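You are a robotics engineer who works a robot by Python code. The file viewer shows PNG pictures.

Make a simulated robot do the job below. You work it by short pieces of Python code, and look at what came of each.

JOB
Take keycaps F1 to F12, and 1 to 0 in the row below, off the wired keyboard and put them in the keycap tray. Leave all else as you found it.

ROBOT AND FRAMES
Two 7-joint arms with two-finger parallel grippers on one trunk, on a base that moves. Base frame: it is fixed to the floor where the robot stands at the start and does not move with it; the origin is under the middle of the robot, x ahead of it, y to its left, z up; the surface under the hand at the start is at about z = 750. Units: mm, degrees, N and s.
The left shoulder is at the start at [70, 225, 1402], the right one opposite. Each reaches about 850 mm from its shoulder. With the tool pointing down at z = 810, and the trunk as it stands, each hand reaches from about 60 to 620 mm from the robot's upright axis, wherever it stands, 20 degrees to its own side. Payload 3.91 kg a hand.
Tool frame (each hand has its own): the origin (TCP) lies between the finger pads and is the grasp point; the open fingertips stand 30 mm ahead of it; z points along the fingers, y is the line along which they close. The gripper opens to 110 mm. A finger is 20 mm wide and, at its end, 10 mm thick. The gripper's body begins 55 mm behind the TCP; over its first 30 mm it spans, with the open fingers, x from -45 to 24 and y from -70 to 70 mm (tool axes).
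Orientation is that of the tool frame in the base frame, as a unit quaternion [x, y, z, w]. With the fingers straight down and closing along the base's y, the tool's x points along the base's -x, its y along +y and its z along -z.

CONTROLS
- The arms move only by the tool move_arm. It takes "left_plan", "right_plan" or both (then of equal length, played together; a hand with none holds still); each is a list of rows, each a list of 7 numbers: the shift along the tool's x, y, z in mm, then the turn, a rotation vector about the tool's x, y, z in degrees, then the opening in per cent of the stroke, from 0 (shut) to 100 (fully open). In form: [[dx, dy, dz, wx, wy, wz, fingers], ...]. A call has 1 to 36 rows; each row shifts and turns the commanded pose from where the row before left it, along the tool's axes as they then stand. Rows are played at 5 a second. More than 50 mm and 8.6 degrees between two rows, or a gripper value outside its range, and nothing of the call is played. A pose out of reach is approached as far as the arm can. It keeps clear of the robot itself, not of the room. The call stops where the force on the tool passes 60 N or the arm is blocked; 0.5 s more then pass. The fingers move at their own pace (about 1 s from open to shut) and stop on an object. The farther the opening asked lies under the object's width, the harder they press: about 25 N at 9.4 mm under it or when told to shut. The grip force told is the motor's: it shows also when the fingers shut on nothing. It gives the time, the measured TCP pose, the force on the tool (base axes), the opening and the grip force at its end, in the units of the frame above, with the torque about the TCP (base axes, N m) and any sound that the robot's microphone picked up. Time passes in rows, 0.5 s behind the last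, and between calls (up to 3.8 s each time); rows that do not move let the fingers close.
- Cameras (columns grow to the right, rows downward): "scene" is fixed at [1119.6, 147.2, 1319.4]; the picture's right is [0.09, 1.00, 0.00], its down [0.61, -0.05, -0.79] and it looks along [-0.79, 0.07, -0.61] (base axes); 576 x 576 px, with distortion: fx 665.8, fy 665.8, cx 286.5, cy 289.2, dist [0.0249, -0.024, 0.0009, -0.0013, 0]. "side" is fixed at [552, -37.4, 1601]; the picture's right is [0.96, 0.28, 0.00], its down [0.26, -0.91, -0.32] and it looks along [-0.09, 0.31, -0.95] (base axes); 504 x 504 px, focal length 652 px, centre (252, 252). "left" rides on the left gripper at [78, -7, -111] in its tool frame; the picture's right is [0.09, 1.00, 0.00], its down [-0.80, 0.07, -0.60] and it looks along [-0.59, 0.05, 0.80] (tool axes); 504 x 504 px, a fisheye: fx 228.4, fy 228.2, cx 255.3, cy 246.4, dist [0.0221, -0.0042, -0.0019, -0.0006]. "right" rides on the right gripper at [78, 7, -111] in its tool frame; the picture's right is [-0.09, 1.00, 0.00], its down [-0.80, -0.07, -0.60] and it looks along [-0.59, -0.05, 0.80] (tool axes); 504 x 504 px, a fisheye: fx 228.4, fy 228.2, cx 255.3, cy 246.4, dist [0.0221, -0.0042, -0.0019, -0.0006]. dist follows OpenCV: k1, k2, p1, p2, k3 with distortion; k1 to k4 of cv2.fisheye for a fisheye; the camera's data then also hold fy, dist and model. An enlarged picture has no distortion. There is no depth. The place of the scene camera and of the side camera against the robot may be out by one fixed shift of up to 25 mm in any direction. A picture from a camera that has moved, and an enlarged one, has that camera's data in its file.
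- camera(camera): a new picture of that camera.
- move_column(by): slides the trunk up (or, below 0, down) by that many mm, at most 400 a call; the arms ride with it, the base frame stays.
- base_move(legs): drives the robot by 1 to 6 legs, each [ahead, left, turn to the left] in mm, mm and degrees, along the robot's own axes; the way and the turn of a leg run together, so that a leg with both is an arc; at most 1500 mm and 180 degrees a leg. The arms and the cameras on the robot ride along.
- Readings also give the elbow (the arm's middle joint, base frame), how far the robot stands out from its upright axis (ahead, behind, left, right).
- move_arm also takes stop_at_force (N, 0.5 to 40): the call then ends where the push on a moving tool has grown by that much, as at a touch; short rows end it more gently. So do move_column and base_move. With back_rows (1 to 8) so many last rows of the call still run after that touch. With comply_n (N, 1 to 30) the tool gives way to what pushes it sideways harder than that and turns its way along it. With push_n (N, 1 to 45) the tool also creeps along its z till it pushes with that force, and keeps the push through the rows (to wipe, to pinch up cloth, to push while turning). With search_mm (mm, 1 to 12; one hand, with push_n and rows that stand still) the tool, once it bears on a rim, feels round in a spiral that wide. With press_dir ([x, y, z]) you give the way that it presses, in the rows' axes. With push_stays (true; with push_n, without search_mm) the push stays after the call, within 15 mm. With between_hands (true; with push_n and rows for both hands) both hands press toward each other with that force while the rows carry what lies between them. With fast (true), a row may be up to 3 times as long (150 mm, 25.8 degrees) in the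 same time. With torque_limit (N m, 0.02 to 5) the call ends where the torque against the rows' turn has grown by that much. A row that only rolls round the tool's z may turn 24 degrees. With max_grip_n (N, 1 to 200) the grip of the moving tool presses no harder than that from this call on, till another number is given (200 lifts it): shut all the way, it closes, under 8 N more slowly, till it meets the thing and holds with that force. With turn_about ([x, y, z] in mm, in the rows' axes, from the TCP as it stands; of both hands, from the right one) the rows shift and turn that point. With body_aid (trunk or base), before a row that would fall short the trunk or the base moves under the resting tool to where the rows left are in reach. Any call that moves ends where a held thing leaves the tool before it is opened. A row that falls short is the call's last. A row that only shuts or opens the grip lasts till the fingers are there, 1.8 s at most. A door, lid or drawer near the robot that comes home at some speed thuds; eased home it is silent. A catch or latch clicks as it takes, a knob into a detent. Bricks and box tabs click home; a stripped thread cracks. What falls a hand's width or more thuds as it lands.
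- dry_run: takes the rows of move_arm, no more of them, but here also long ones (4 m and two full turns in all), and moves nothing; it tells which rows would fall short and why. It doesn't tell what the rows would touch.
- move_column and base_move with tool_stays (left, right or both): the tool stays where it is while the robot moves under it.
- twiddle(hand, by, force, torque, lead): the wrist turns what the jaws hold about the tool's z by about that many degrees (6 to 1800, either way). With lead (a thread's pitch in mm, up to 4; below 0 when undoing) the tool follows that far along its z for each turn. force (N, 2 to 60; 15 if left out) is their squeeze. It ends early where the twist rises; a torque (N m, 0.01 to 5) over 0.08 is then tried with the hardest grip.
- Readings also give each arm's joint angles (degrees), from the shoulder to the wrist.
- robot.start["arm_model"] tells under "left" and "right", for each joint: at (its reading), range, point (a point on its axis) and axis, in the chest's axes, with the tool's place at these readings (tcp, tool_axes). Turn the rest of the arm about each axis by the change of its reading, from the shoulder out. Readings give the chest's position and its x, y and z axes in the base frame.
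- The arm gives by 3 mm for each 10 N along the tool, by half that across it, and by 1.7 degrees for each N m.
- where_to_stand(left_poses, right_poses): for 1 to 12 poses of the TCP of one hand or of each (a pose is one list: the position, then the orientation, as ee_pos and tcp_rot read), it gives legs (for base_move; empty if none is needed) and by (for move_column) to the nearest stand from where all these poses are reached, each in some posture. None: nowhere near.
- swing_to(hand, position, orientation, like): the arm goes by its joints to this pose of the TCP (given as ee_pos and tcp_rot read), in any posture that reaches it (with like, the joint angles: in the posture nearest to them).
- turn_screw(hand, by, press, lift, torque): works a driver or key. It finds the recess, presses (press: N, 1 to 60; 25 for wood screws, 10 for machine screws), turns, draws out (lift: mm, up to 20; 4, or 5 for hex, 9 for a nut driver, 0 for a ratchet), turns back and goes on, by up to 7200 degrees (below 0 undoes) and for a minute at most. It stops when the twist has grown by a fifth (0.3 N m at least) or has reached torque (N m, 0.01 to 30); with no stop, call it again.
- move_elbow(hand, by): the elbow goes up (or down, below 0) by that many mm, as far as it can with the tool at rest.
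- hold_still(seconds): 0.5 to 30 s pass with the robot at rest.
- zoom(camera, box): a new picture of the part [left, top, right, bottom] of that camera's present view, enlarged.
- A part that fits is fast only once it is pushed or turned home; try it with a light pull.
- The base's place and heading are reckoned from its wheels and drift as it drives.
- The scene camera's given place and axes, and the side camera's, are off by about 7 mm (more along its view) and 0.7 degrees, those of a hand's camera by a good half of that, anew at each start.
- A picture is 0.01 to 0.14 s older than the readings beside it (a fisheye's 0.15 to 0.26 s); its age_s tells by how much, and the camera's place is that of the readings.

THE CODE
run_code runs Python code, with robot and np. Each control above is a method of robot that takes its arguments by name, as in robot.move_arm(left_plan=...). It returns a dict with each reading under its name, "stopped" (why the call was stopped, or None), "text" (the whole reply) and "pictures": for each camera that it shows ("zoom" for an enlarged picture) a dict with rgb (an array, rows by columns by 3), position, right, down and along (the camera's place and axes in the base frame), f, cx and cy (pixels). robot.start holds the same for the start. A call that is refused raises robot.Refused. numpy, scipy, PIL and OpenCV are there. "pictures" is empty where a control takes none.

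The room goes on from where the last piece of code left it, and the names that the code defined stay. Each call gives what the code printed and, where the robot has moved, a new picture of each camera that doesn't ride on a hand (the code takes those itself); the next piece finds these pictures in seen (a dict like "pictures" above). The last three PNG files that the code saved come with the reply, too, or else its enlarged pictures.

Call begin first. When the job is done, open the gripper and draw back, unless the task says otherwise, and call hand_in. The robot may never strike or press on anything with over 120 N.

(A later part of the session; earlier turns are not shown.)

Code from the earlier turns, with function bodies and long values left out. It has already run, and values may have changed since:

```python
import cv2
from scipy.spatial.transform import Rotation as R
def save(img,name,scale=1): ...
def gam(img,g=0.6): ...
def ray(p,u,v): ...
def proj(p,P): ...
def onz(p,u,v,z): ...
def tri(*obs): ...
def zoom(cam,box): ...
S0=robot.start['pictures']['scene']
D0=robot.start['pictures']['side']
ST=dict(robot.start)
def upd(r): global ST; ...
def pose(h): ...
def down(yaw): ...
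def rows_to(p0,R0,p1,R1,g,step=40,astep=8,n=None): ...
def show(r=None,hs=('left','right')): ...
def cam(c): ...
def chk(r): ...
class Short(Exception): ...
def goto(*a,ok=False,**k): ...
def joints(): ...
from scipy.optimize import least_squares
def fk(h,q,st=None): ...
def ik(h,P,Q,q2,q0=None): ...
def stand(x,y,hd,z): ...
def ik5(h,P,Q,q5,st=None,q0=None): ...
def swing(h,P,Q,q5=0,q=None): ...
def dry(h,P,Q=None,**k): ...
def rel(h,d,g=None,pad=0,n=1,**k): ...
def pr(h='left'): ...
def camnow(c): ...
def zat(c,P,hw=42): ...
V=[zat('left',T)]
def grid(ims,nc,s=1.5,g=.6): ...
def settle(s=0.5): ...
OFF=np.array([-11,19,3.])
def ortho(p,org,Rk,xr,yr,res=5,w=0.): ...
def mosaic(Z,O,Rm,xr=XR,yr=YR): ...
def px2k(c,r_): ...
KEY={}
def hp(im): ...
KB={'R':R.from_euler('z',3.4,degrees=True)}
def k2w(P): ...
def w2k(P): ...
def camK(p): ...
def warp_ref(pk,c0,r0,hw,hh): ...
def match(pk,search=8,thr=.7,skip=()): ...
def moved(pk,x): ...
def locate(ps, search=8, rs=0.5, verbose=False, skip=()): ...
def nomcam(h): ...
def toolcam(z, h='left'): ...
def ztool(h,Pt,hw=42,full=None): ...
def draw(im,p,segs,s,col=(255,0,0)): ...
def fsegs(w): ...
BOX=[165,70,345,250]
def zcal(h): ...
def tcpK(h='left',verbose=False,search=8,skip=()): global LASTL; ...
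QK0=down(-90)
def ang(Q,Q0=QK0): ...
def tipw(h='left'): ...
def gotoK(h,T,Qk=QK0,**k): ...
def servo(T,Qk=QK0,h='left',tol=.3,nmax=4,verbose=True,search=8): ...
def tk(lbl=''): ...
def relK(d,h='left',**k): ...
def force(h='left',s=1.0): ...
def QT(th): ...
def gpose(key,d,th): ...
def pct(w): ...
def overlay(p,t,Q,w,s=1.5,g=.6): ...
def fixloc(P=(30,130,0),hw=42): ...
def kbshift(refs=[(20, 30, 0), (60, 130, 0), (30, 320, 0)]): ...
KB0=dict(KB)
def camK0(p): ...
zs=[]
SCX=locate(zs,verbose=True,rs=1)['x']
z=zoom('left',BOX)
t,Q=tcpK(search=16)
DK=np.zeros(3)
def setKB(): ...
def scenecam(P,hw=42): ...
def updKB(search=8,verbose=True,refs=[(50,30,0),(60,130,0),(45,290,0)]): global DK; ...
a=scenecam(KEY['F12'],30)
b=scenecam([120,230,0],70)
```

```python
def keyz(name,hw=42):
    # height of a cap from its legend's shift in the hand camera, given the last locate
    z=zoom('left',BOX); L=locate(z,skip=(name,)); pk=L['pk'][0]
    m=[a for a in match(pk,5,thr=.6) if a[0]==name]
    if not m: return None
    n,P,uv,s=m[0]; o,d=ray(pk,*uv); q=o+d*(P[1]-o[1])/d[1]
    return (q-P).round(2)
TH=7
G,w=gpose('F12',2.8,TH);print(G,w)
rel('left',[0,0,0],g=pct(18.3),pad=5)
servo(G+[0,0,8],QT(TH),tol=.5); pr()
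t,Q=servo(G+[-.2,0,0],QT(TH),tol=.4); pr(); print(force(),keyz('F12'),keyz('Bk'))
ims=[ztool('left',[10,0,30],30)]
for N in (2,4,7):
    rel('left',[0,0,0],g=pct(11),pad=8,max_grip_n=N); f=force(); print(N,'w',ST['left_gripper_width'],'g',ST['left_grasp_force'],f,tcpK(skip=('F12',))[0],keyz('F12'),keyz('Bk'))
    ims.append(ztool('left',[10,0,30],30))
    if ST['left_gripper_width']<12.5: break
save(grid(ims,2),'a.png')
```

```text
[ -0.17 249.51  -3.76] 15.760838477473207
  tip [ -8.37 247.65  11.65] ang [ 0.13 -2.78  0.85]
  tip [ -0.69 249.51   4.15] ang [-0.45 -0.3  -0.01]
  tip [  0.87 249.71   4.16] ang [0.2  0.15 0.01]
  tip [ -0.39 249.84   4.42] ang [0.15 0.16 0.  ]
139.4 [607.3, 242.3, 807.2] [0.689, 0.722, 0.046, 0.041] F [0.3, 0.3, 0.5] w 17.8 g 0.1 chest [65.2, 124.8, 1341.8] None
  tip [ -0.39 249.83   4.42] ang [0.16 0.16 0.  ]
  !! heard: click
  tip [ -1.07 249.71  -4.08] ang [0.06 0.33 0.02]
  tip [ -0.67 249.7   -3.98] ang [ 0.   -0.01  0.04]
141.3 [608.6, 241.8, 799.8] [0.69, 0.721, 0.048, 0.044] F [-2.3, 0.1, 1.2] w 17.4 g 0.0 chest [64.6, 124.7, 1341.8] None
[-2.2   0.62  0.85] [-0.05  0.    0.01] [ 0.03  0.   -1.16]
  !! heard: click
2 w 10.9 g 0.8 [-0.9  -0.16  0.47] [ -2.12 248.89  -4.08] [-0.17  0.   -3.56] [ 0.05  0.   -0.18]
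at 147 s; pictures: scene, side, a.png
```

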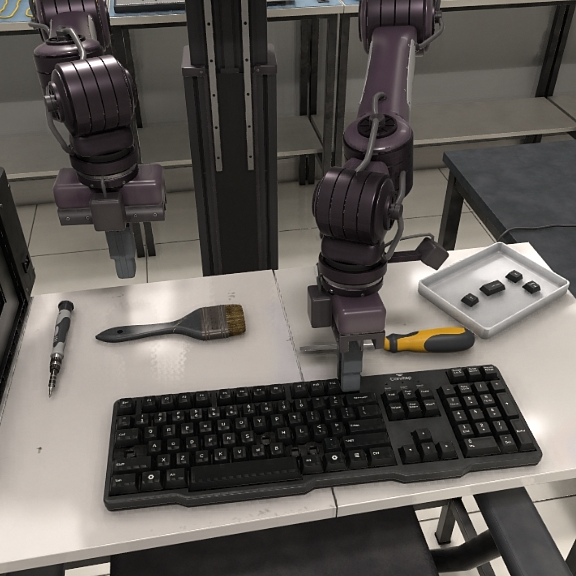

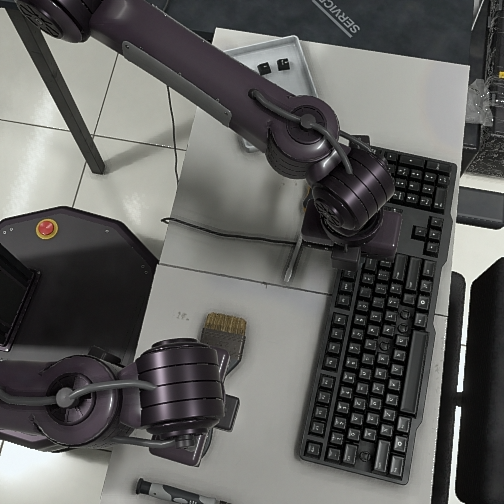

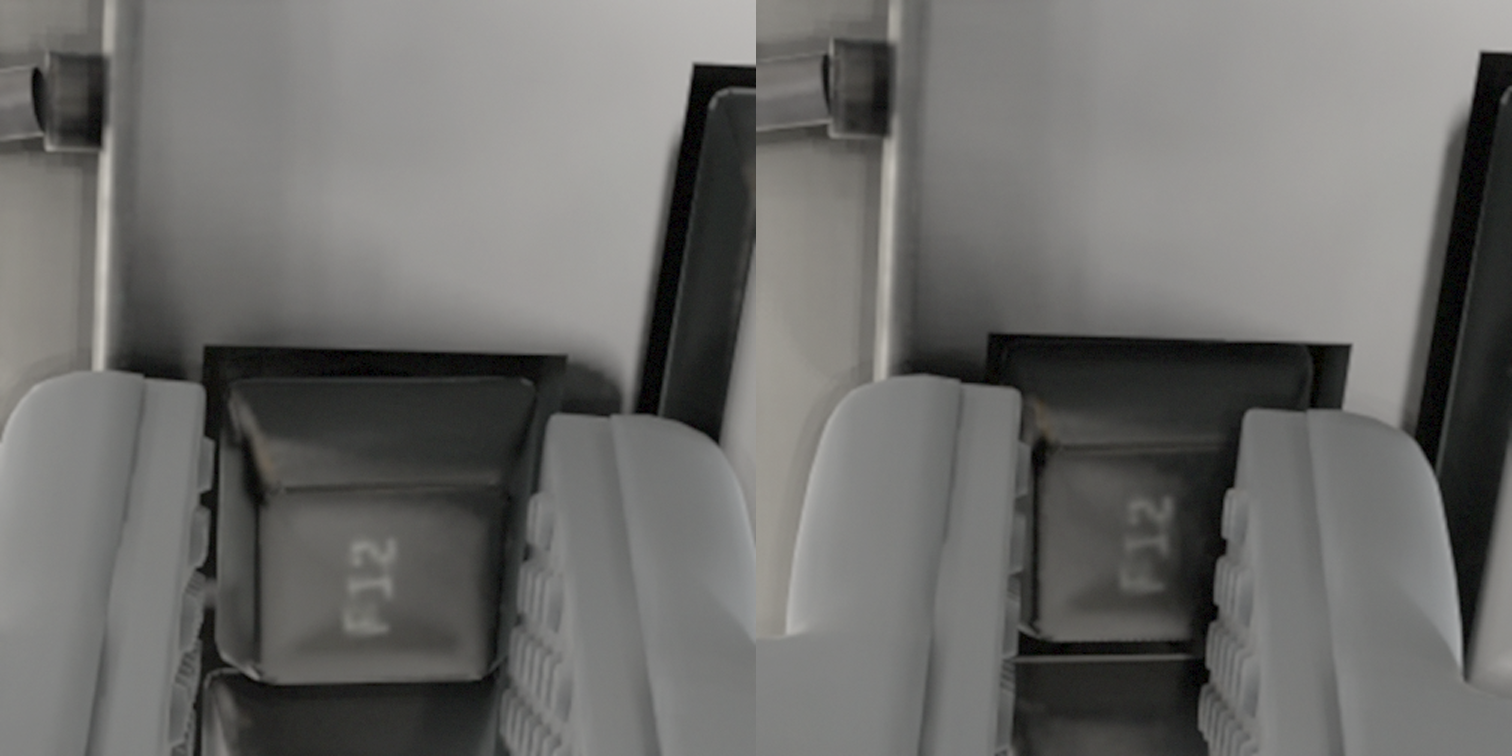

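```python
relK([0,0,15],pad=2); updKB()
TH=12;W=60
rel('left',[0,0,0],g=W/1.1,pad=6); print(ST['left_gripper_width']); W=ST['left_gripper_width']
Qk=QT(TH); yv=Qk.apply([0,1,0])
def backtip(t,Q): return t-Q.apply([0,ST['left_gripper_width']/2,0])
B=KEY['F12']+[-10.2,1,-4.0]
servo(B+yv*W/2+[0,0,10],Qk,tol=.7); t,Q=servo(B+yv*W/2,Qk,tol=.5); f0=force(); print(backtip(t,Q),f0,keyz('F12'))
for i in range(9):
    relK([.45,0,0],pad=3); f=force(s=1)-f0; t,Q=tcpK(skip=('F12',)); print(i,backtip(t,Q),f,keyz('F12'),ST['left_gripper_width'])
    if f[0]<-1.6: break
save(grid([ztool('left',[10,-W/2+5,30],30)],1),'a.png')
```

```text
kb: n 42 res 0.02 step [ 0.54  0.04 -0.37] total [ 5.22  0.75 -1.05]
60.3
  tip [ -2.47 248.7   11.62] ang [0.07 4.96 0.23]
  tip [ 20.1  251.08  12.1 ] ang [ 0.06 -0.31 -0.17]
  tip [ 18.58 250.52  11.96] ang [ 0.1   0.18 -0.15]
  tip [ 19.76 250.35  12.17] ang [ 0.14  0.25 -0.14]
  tip [ 19.76 250.35  12.17] ang [ 0.13  0.25 -0.14]
  tip [ 18.88 251.35   1.87] ang [ 0.08  0.16 -0.13]
  tip [ 19.66 250.05   3.09] ang [ 0.05  0.16 -0.14]
  tip [ 19.72 251.13   2.14] ang [ 0.04  0.17 -0.15]
  tip [ 19.61 250.26   2.25] ang [ 0.08  0.18 -0.13]
[ -9.9  250.33  -3.92] [-0.12 -0.17  0.13] [ 0.04  0.   -0.06]
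0 [ -9.87 250.31  -3.91] [0.05 0.51 0.11] [ 0.05  0.   -0.06] 60.3
1 [ -8.9  250.26  -3.83] [0.1  0.09 0.13] [ 0.03  0.   -0.07] 60.3
2 [ -8.88 250.26  -3.81] [-0.37  0.42 -0.17] [ 0.04  0.   -0.07] 60.3
3 [ -8.88 250.26  -3.79] [ 0.56  0.32 -0.24] [ 0.05  0.   -0.05] 60.3
4 [ -8.22 250.12  -4.56] [-1.04  0.19 -0.28] [ 0.03  0.   -0.07] 60.4
5 [ -8.07 249.97  -4.17] [-1.97 -0.03  0.39] [ 0.04  0.   -0.06] 60.6
at 168 s; pictures: scene, side, a.png
```

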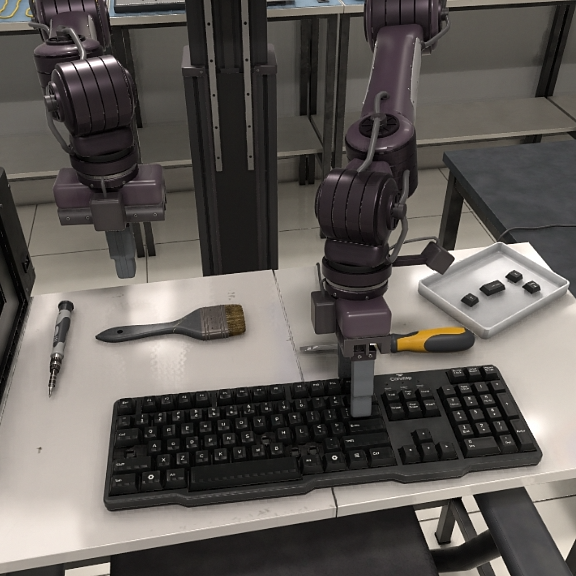

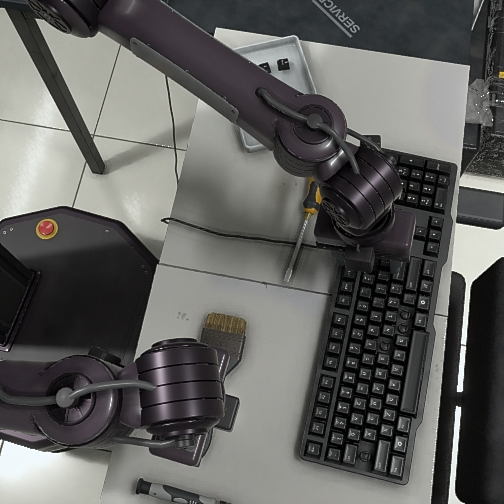

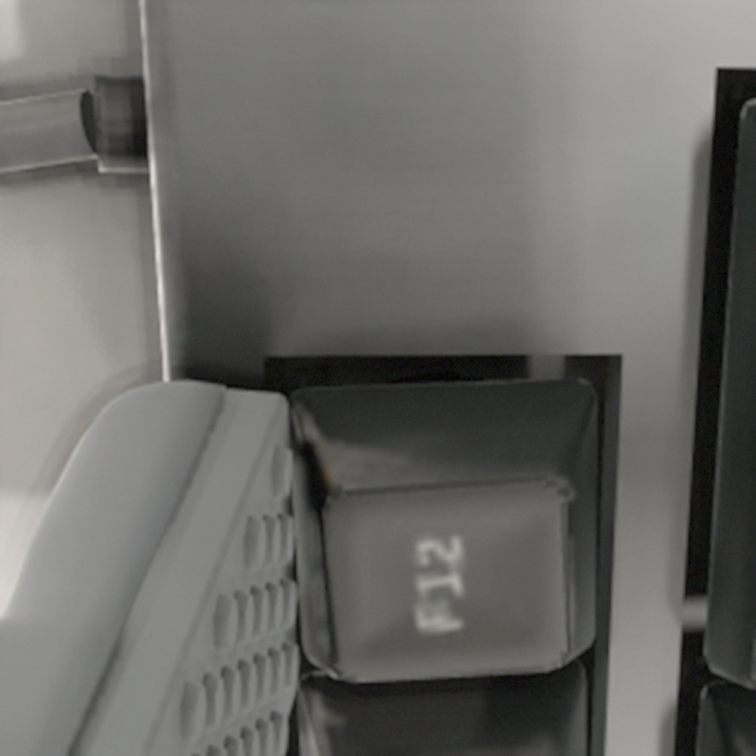

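```python
for d in ([0,0,-.9],[0,0,-.9],[0.2,0,.9],[0.2,0,.9],[0.2,0,.9],[0.2,0,.9]):
    relK(d,pad=3); f=force(s=2)-f0; t,Q=tcpK(skip=('F12',)); print(d,backtip(t,Q),f,keyz('F12'),ST['left_gripper_width'])
relK([-2,0,0],pad=1);relK([0,0,15],pad=2); updKB()
save(np.zeros((8,8,3)),'a.png')
```

```text
[0, 0, -0.9] [ -8.29 249.77  -5.66] [-2.17  0.19  0.32] [ 0.03  0.   -0.18] 60.6
[0, 0, -0.9] [ -8.53 249.84  -6.47] [-1.13  0.17  0.08] [ 0.02  0.   -0.09] 60.4
[0.2, 0, 0.9] [ -8.43 249.91  -5.34] [-0.01  0.17 -0.04] [ 0.05  0.   -0.1 ] 60.2
[0.2, 0, 0.9] [ -8.   249.79  -3.97] [-1.81  0.08 -0.1 ] [ 0.04  0.   -0.02] 60.4
[0.2, 0, 0.9] [ -8.   249.81  -3.99] [-1.61  0.1   0.28] [ 0.06  0.   -0.02] 60.4
[0.2, 0, 0.9] [ -7.71 249.65  -2.18] [-0.44  0.03 -0.16] [ 0.05  0.   -0.01] 60.0
kb: n 41 res 0.01 step [ 0.18  0.14 -0.14] total [ 5.41  0.89 -1.19]
at 187 s; pictures: scene, side, a.png
```

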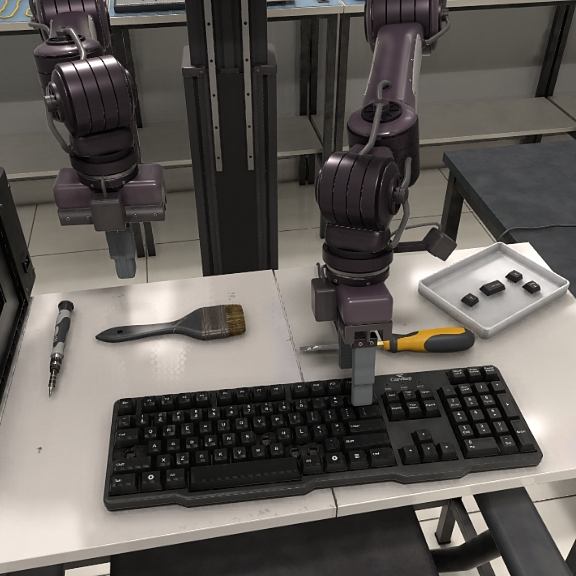

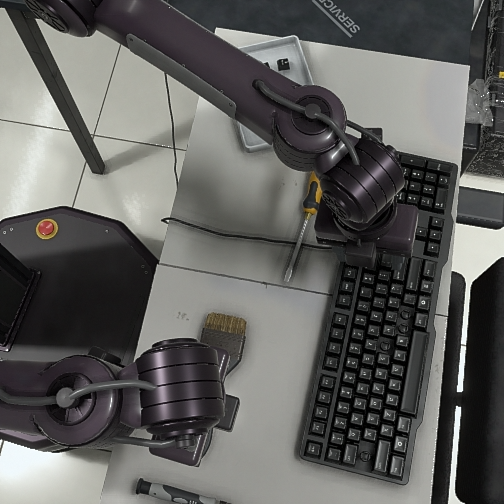

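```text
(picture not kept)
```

```python
gotoK('left',[30,130,45],QK0,g=100,pad=3)
def locz(P,hw=42):
    z0=zoom('left',BOX); L=locate(z0); z=zat('left',k2w(P),hw); return moved(camK(z),L['x'])
SK=px2k(851,438)+[0,0,-10]; SK2=px2k(1084,531)+[0,0,-10]
W1=[locz(SK2)]
gotoK('left',[70,140,25],QK0,pad=3); W1.append(locz(SK2))
gotoK('left',[70,175,25],QK0,pad=3); W1.append(locz(SK2))
W1.append(scenecam(SK2,42))
save(grid(W1,2,1.8,.5),'a.png')
a=zat('scene',np.array([454.8,445.7+25,760]),48)
save(gam(a['rgb'],.6),'b.png',2)
```

```text
!! left hand out of reach, approached as far as the arm can: row 2 (row 2: the arm is stretched; short by 16.0 mm and 0.0 degrees)
t 190.5 stopped None
  left [675.3 130.1 838.8] z [0.003, -0.003, -1.0] x [-0.042, 0.999, -0.003] F [0.  0.3 0.5] w 110.2 g 0.0
  right [486.5  -8.5 877.2] z [-0.002, 0.004, -1.0] x [-1.0, -0.002, 0.002] F [-1.  -0.7  0.1] w 0.0 g 17.9
Traceback (most recent call last):
  File "code37", line 7, in <module>
    gotoK('left',[70,140,25],QK0,pad=3); W1.append(locz(SK2))
    ~~~~~^^^^^^^^^^^^^^^^^^^^^^^^^^^^^^
  File "code26", line 20, in gotoK
    Q=KB['R']*Qk; return goto(h,k2w(T)-Q.apply([0,0,30]),Q,**k)
                         ~~~~^^^^^^^^^^^^^^^^^^^^^^^^^^^^^^^^^^
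  File "code11", line 6, in goto
    show(); raise Short(str(r['stopped']))
            ^^^^^^^^^^^^^^^^^^^^^^^^^^^^^^
Short: None
at 191 s; pictures: scene, side, 457_zoom.png, 458_zoom.png
```

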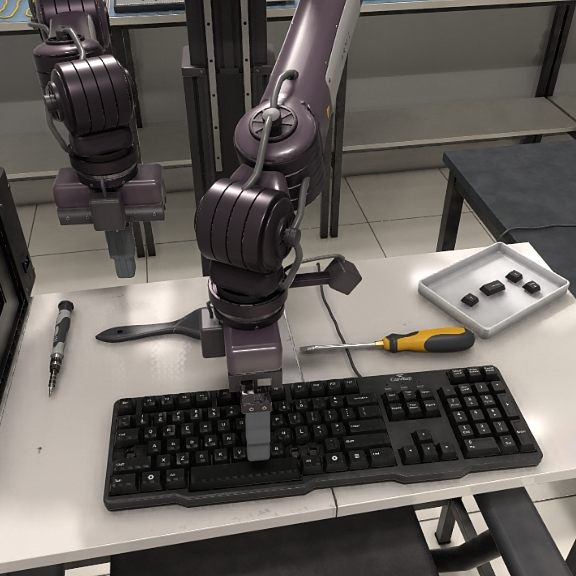

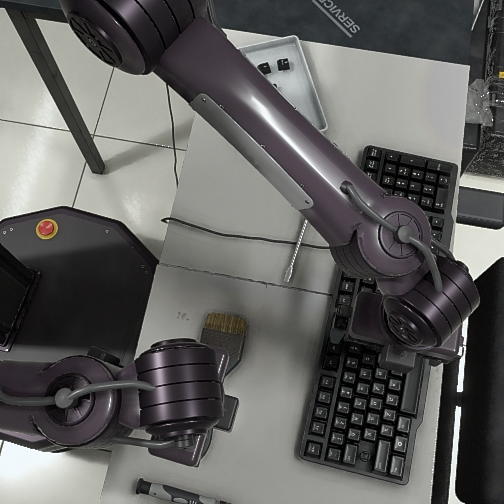

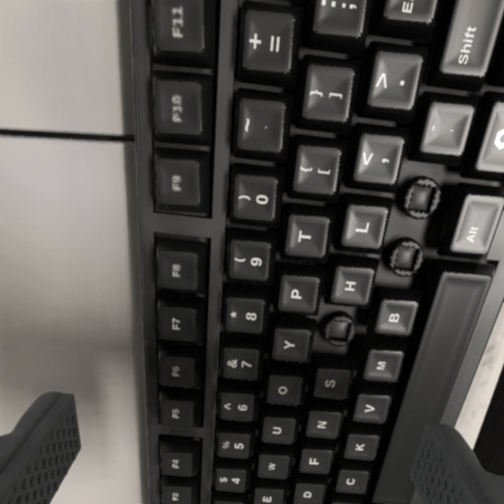

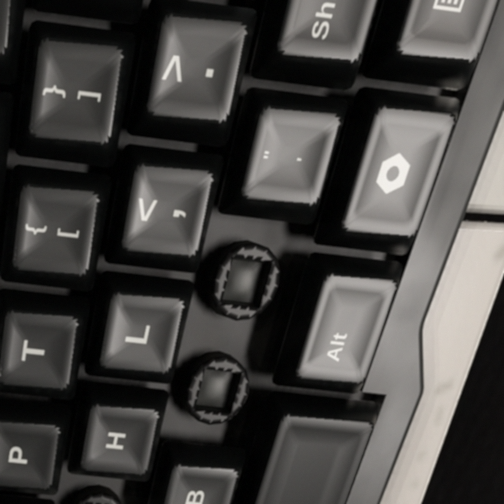

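```python
W1.append(locz(SK2,30))
relK([-25,20,15],pad=3); pr(); print(w2k(tipw()))
gotoK('left',[55,190,22],QK0,pad=3); pr(); print(w2k(tipw())); W1.append(locz(SK2,30))
W1.append(scenecam(SK2,36))
save(grid(W1,2,1.8,.5),'a.png')
a=zat('scene',np.array([454.8-10,445.7+25,760]),48)
save(gam(a['rgb'],.6),'b.png',2)
```

```text
191.7 [646.9, 151.5, 857.7] [0.692, 0.722, 0.0, 0.001] F [0.4, -0.8, 0.0] w 110.2 g 0.1 chest [66.1, 124.6, 1343.4] None
[ 29.42 157.9   51.  ]
193.3 [673.0, 183.1, 828.4] [0.694, 0.72, -0.002, 0.001] F [-0.1, 1.0, -0.1] w 110.2 g 0.0 chest [66.1, 124.7, 1343.4] None
[ 56.63 188.39  21.7 ]
at 193 s; pictures: scene, side, a.png, b.png
```

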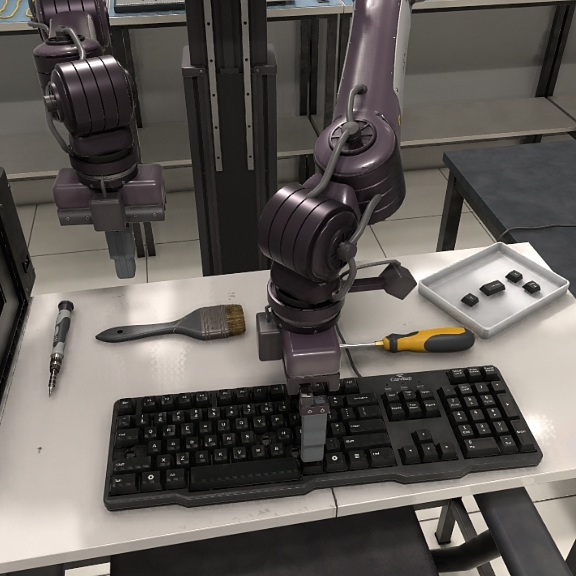

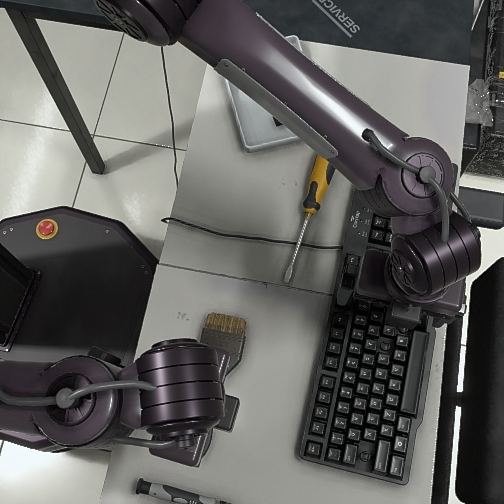

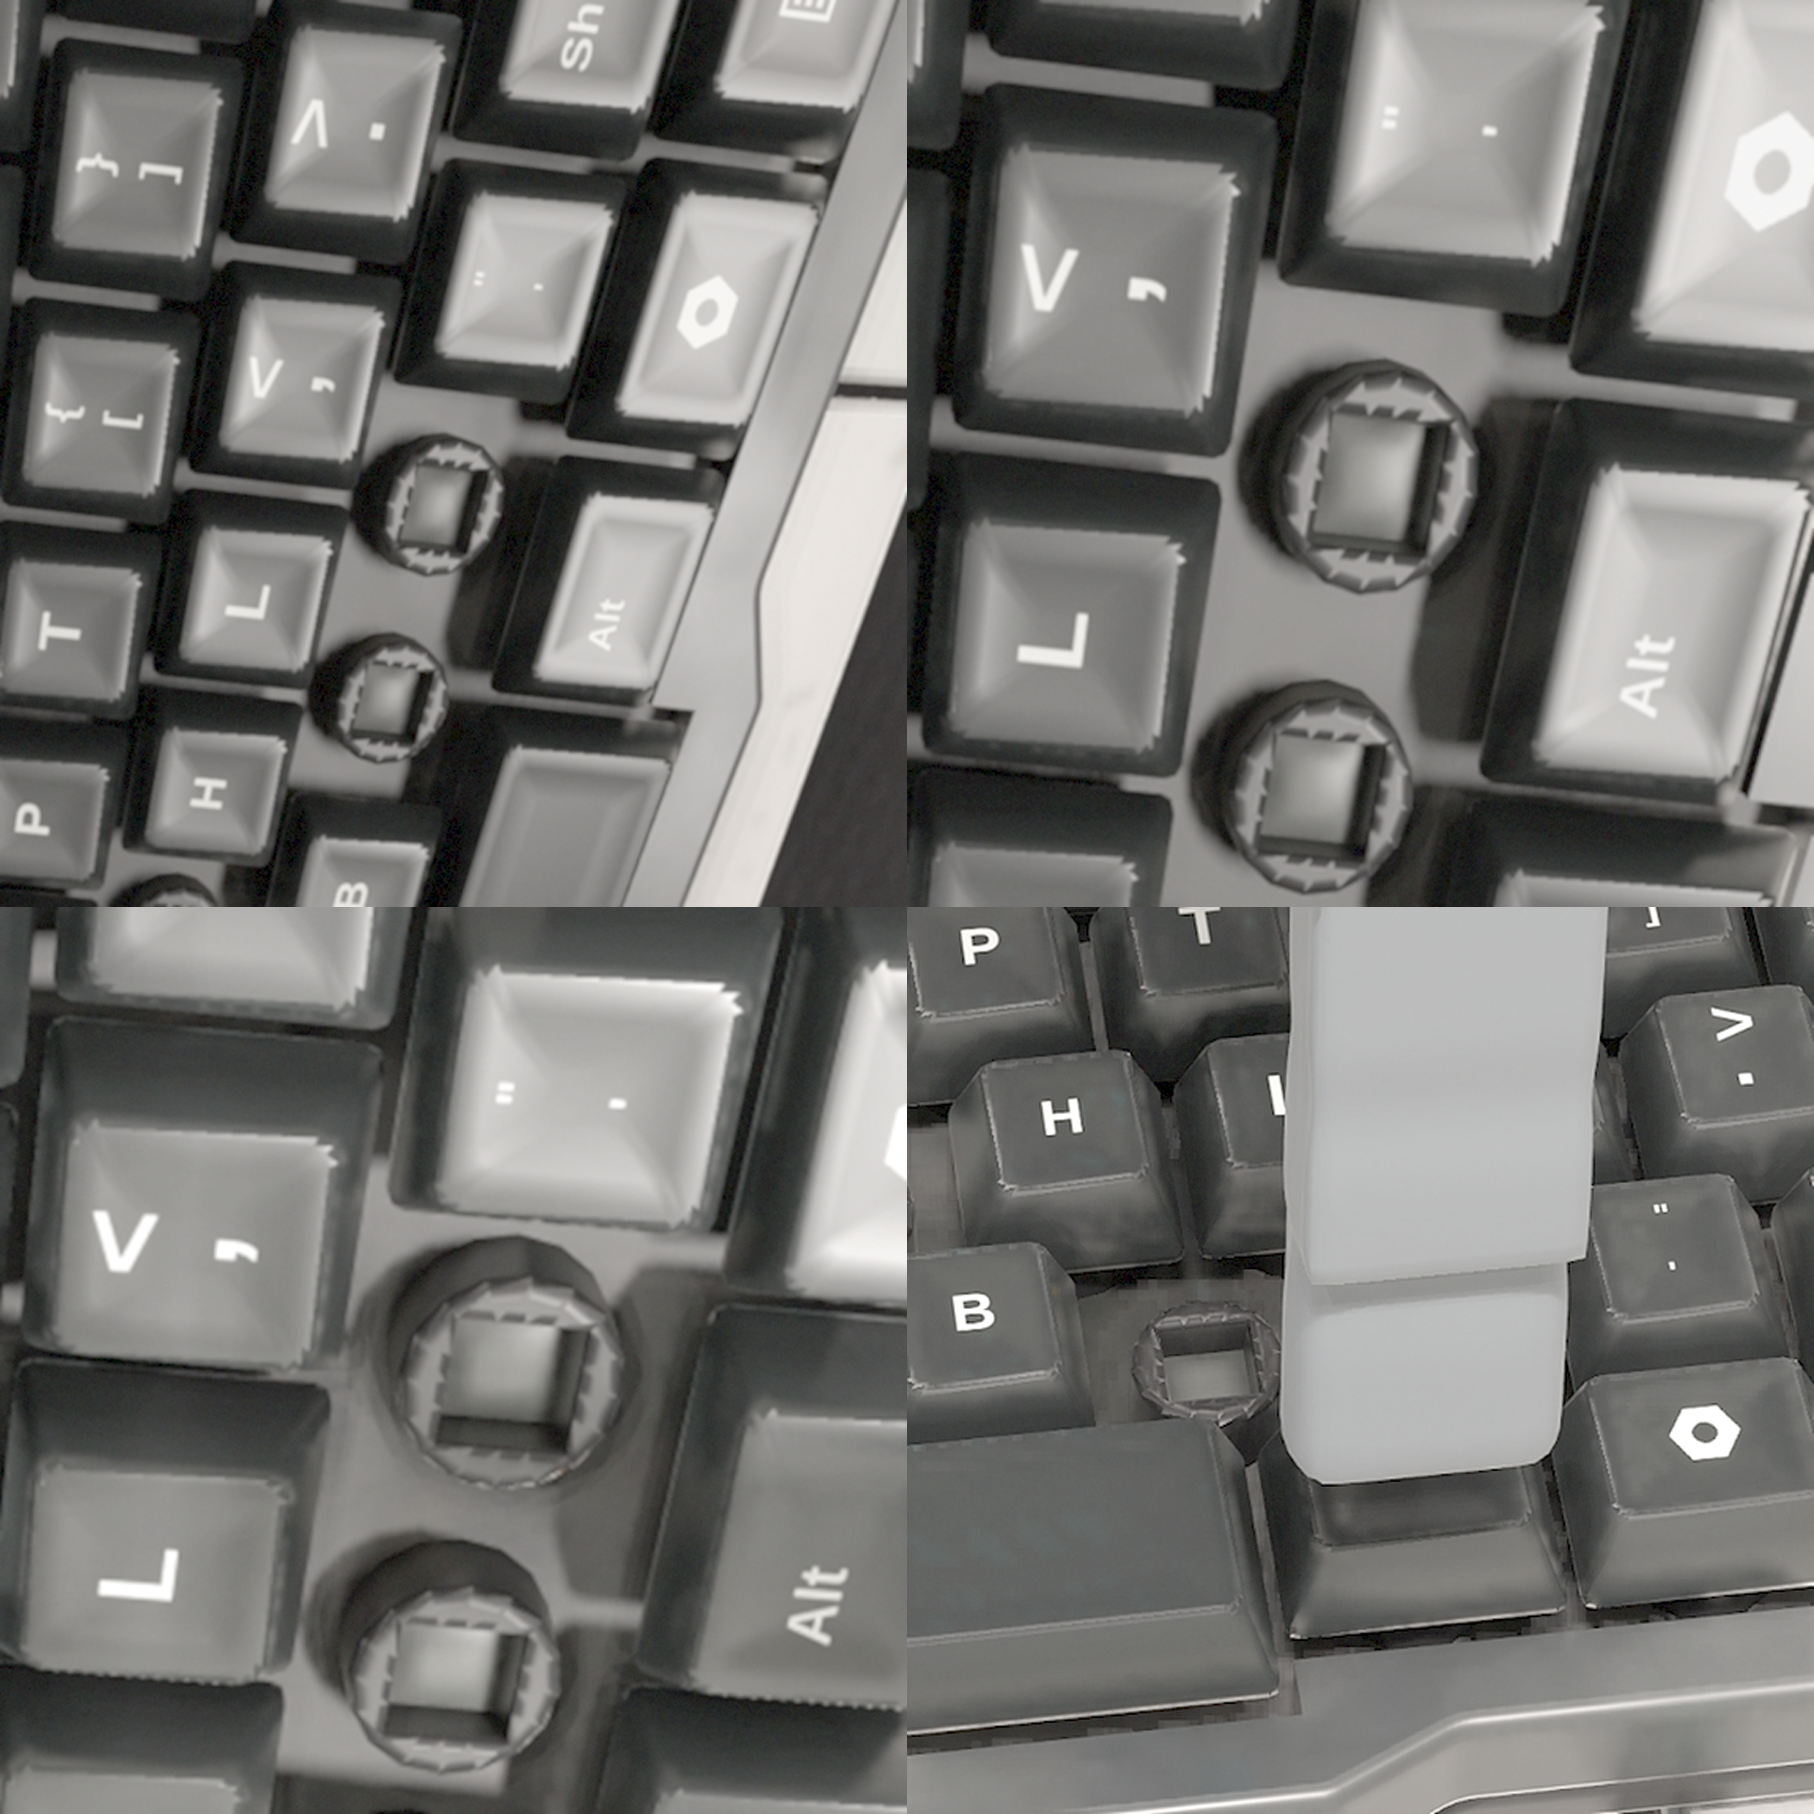

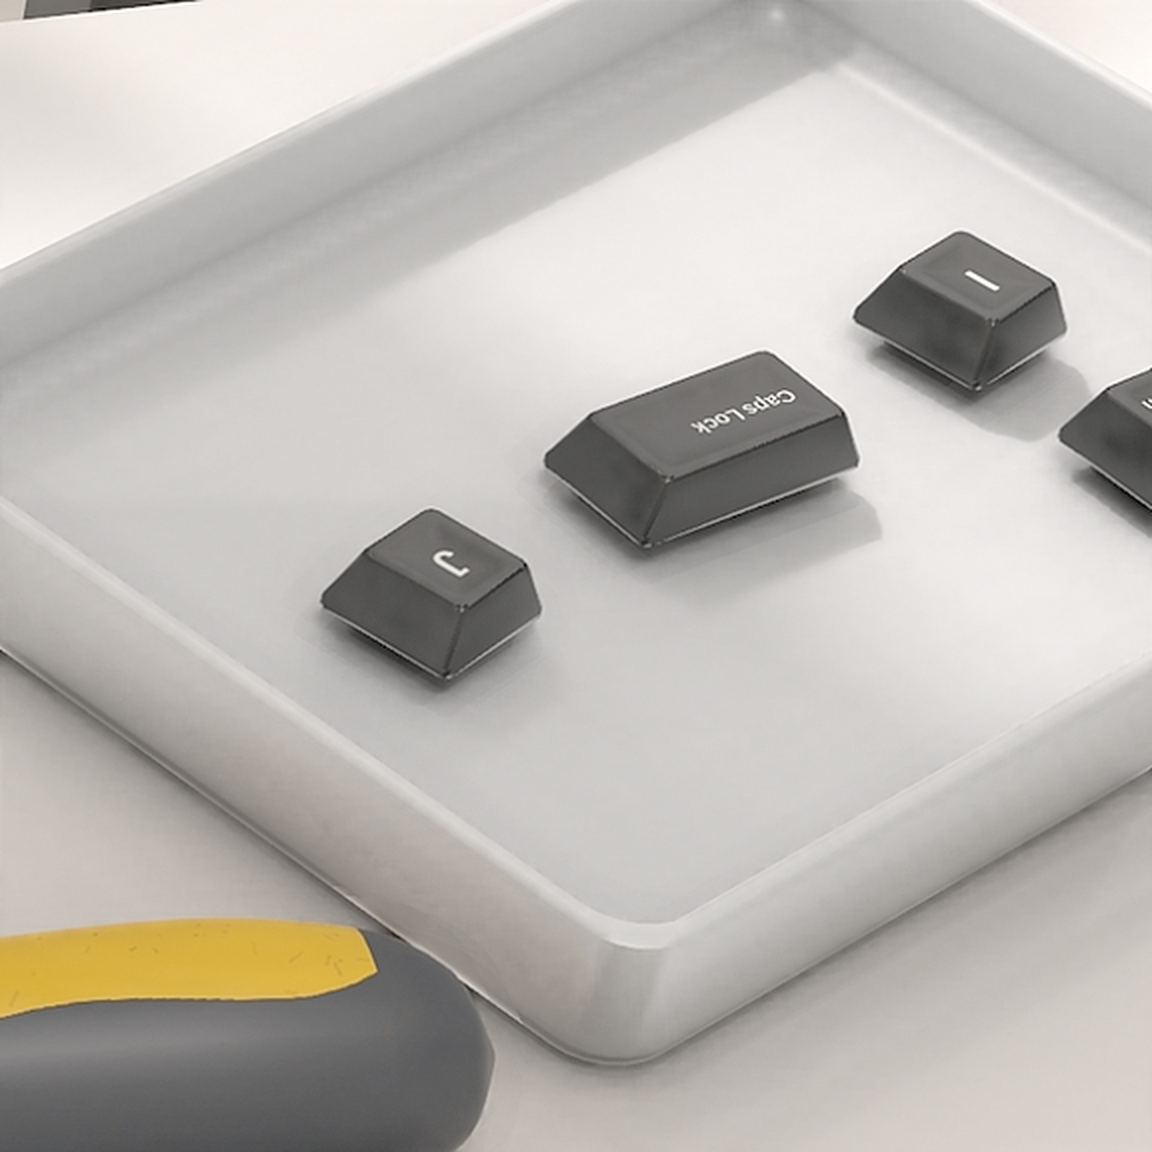

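```python
for k,o in {'b+':[(417,463),(428,416),(455,411)],'f+':[(478,467),(543,424),(592,422)],'f-':[(467,548),(520,561),(570,553)],'b-':[(405,543),(403,551),(436,542)],
            'bot+y':[(445,434),(473,360),(515,330)],'hole floor f-':[(455,541),(503,540),(549,517)],'quote base b-':[(392,384),(372,281),(390,300)],'quote base f-':[(565,404),(651,318),(705,329)],'L base f+':[(347,509),(315,482),(330,483)]}.items():
    X,e=tri(*[(v,a[0]/1.8-.22,a[1]/1.8-.22) for v,a in zip(W1,o) if a]); print(k,X,np.round(e,2))
relK([0,0,20],pad=0)
goto('left',[545,200,835],down(-90),pad=3); pr()
SD=[locz(w2k([540,215,757]),36),locz(w2k([545,340,762]),70)]
goto('left',[550,290,840],down(-90),pad=3); pr()
SD+=[zat('left',[540,330,762],70)]
a=zat('scene',np.array([540,210,755])+OFF,25)
SD+=[a]
save(grid(SD,2,1.8,.8),'a.png')
```

```text
b+ [ 79.17 198.95  -8.38] [0.16 0.17 0.04]
f+ [ 86.49 199.11  -8.8 ] [0.81 0.29 0.54]
f- [ 86.57 191.84  -6.82] [0.48 0.28 0.26]
b- [ 79.08 191.81  -6.28] [0.31 0.38 0.14]
bot+y [ 82.65 201.77 -13.84] [0.18 0.18 0.06]
hole floor f- [ 85.93 192.34 -10.29] [0.14 0.1  0.04]
quote base b- [ 74.18 205.54  -6.76] [0.14 0.14 0.11]
quote base f- [ 91.64 205.57  -6.12] [0.25 0.1  0.19]
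L base f+ [ 72.66 194.49  -7.41] [0.12 0.15 0.04]
196.4 [547.2, 198.8, 831.8] [0.705, 0.71, 0.0, -0.002] F [-0.3, -0.2, 0.1] w 110.2 g 0.1 chest [64.7, 124.6, 1342.9] None
197.8 [548.4, 290.6, 841.5] [0.707, 0.707, 0.002, 0.002] F [-0.2, 1.1, -0.8] w 110.2 g 0.2 chest [65.3, 125.5, 1343.6] None
at 198 s; pictures: scene, side, a.png
```

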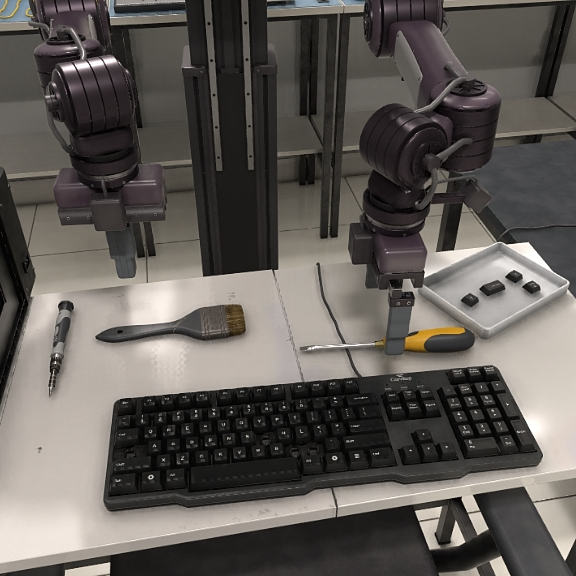

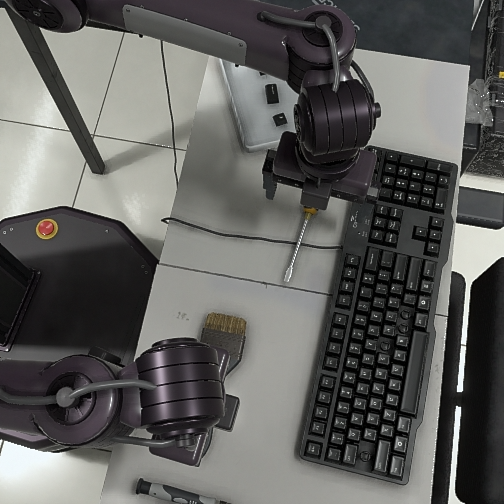

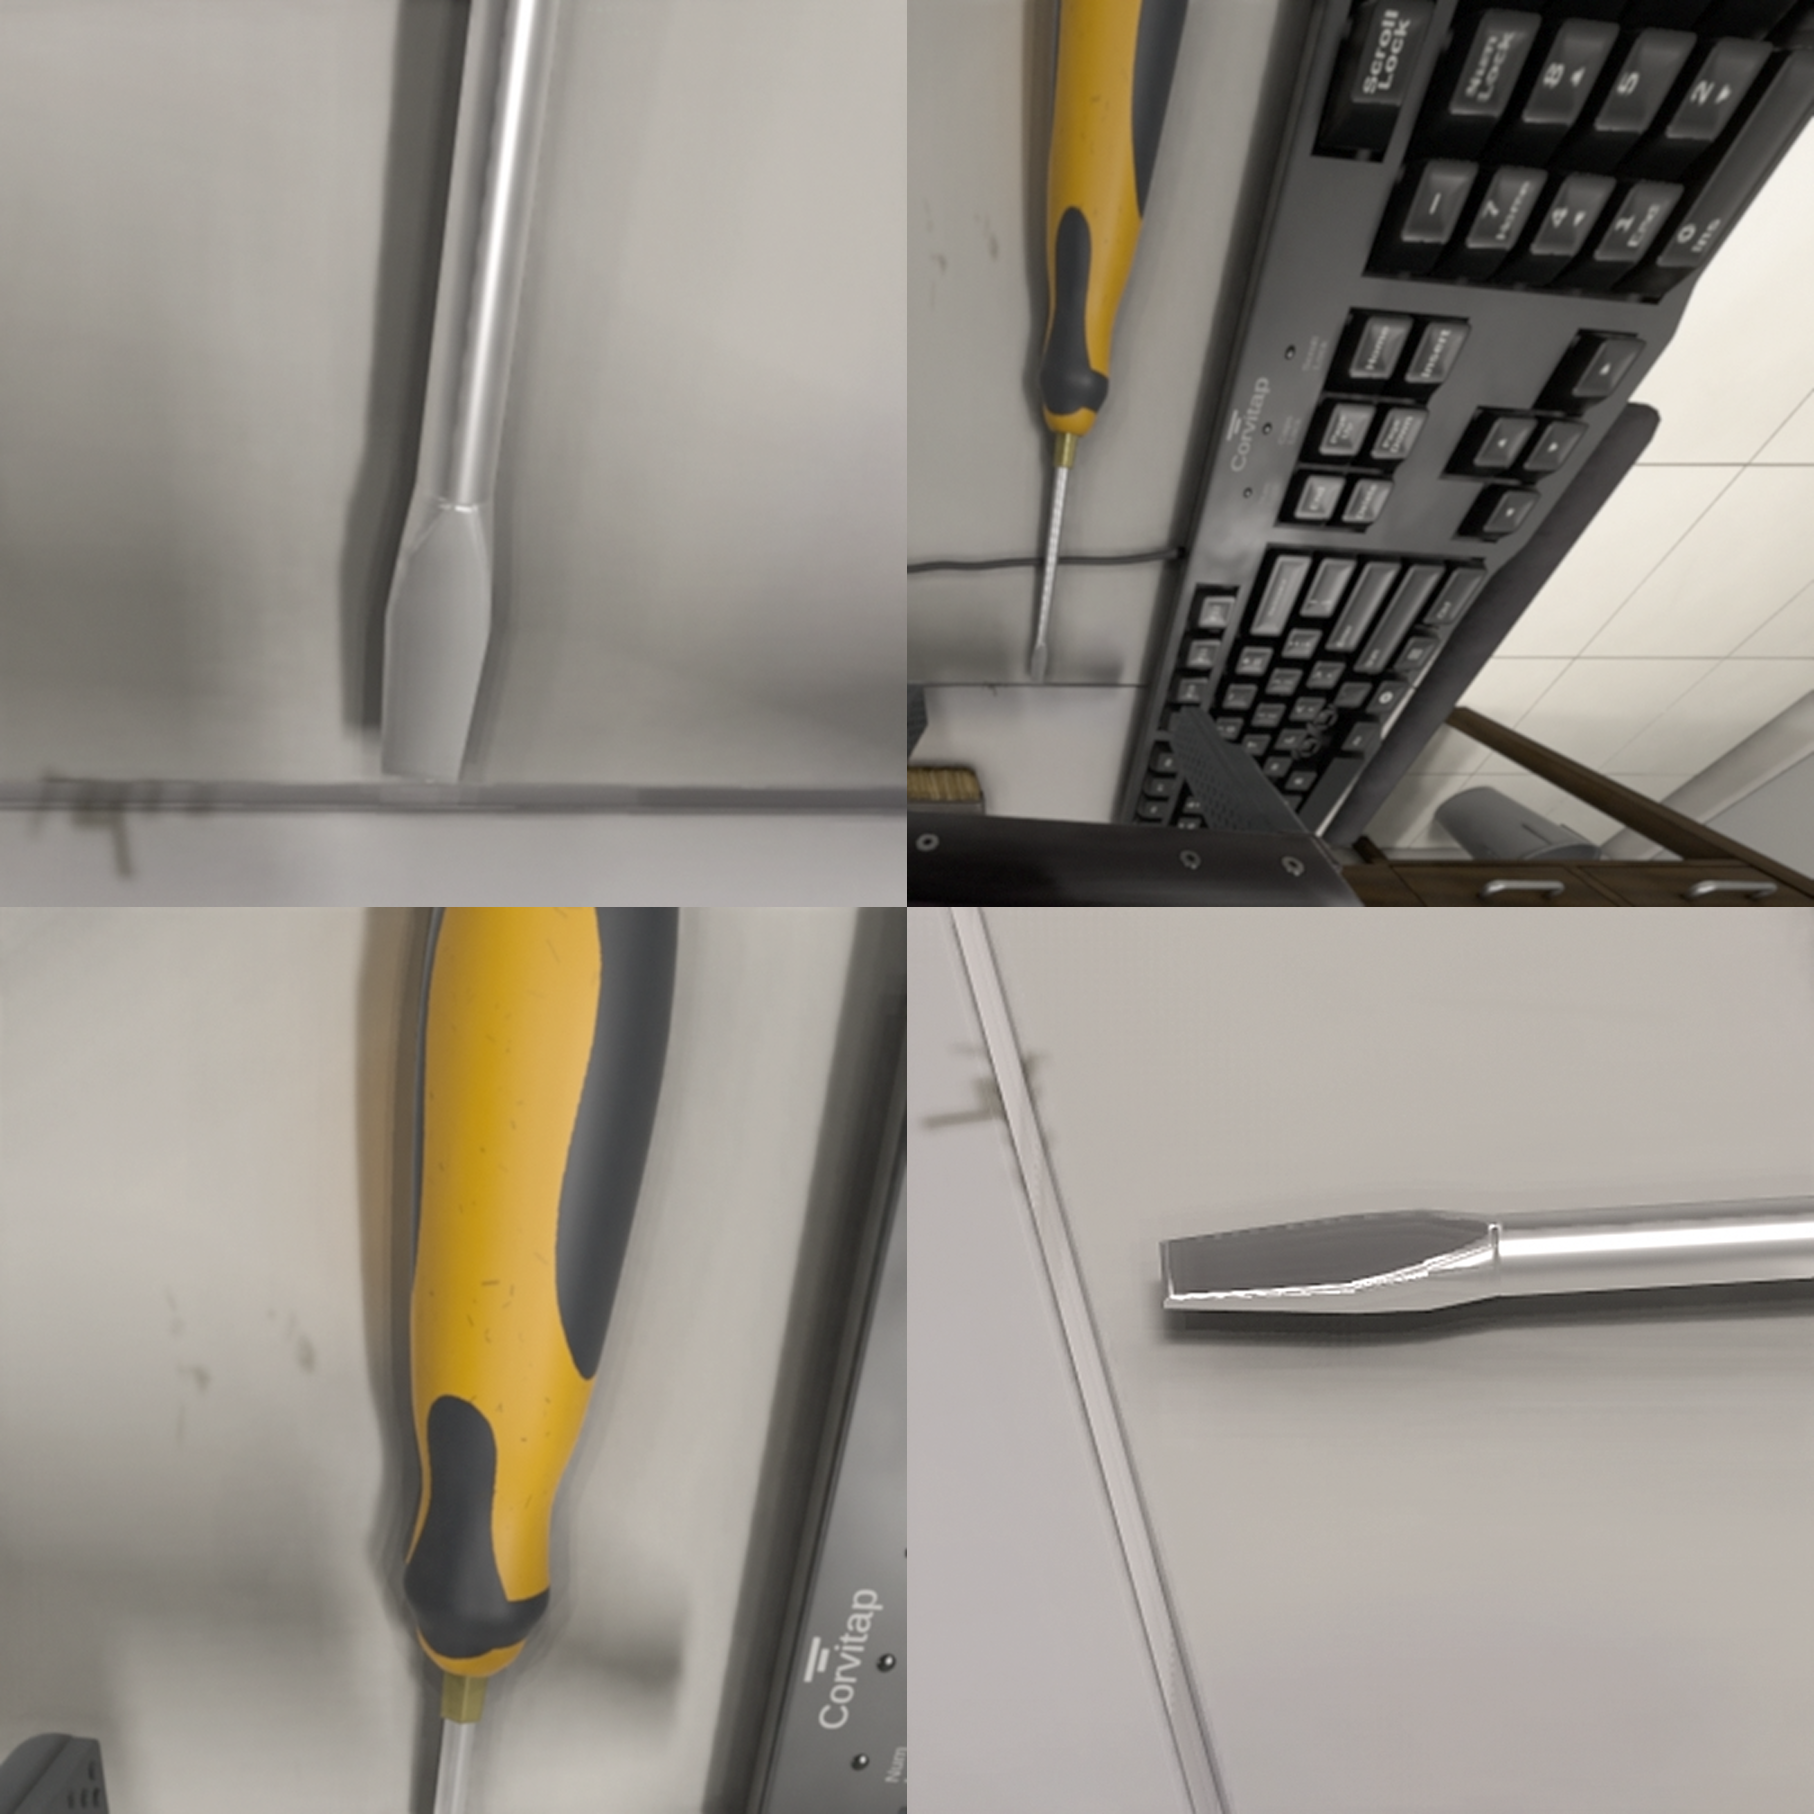

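```python
goto('left',[470,300,880],down(-90),pad=1)
goto('left',[400,330,880],down(-45),pad=2); pr(); joints()
zs=[]
for P in [(30,20,0),(60,130,0),(30,300,0)]:
    a=zat('side',k2w(P)+OFF,42); a['position']=a['position']-OFF; zs.append(a)
def toK0(pk):
    d=dict(pk);Rz=R.from_euler('z',DK[2],degrees=True);d['position']=Rz.apply(pk['position'])+[DK[0],DK[1],0]
    for k in('right','down','along'): d[k]=Rz.apply(pk[k])
    return d
L=locate(zs,verbose=True,rs=1,search=10)
p_true=toK0(L['pk'][0]);p_raw=camK0(zs[0])
Mt=np.stack([p_true[k] for k in('right','down','along')],1);Mr=np.stack([p_raw[k] for k in('right','down','along')],1)
SDX=np.r_[p_true['position']-p_raw['position'],np.degrees(R.from_matrix(Mt@Mr.T).as_rotvec())];print(SDX)
def fixw(c,a):
    # calibrated fixed camera in the robot's frame
    a=dict(a);a['position']=a['position']-OFF;p0=moved(camK0(a),SCX if c=='scene' else SDX);d=dict(p0)
    d['position']=KB0['o']+KB0['R'].apply(p0['position'])
    for k in('right','down','along'): d[k]=KB0['R'].apply(p0[k])
    return d
def fz(c,Pw,hw=42):
    u,v=proj(fixw(c,S0 if c=='scene' else D0),Pw)[0];W=576 if c=='scene' else 504
    u=np.clip(u,hw,W-hw);v=np.clip(v,hw,W-hw)
    return fixw(c,zoom(c,[u-hw,v-hw,u+hw,v+hw]))
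def mosaicw(Z,z,xr,yr,res=5):
    best=None
    for p in Z:
        im,m=ortho(p,np.array([0,0,z]),np.eye(3),xr,yr,res)
        if best is None: best,bm=im,m
        else: s=m>bm; best[s]=im[s]; bm=np.maximum(bm,m)
    return best
def axes(im,xr,yr,res=5,st=10):
    im=im.copy()
    for y in range(int(np.ceil(yr[0]/st))*st,int(yr[1]),st):
        c=int((y-yr[0])*res);cv2.line(im,(c,0),(c,8),(255,0,0),1)
        if y%(2*st)==0: cv2.putText(im,str(y),(c-14,22),0,.42,(255,0,0),1)
    for x in range(int(np.ceil(xr[0]/st))*st,int(xr[1]),st):
        r_=int((x-xr[0])*res);cv2.line(im,(0,r_),(8,r_),(255,0,0),1);cv2.putText(im,str(x),(10,r_+4),0,.42,(255,0,0),1)
    return im
SDZ=[fz('side',[542,y,762]) for y in (230,300,370)];SDS=[fz('scene',[542,y,762],48) for y in (230,300,370)]
xr=(505,580);yr=(180,420)
save(np.vstack([axes(mosaicw(SDZ,762,xr,yr,7),xr,yr,7),axes(mosaicw(SDS,762,xr,yr,7),xr,yr,7)]),'a.png')
```

```text
201.8 [399.8, 331.9, 878.0] [0.383, 0.924, -0.001, -0.003] F [-0.1, -1.3, -0.6] w 110.2 g 0.0 chest [63.4, 125.6, 1343.2] None
  left [-21.7, -1.2, 0.3, 117.0, -11.5, -95.5, -33.8] elbow [38.6, 345.4, 1055.6]
  right [-2.6, -1.6, -10.4, 99.9, -14.1, -97.7, 23.9] elbow [136.4, -87.1, 1039.7]
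n 42 med 0.0 x [-2.94 -0.47  7.39  0.    0.02 -0.12] out []
[-2.95 -0.41  7.39  0.    0.02 -0.12]
at 202 s; pictures: scene, side, a.png
```

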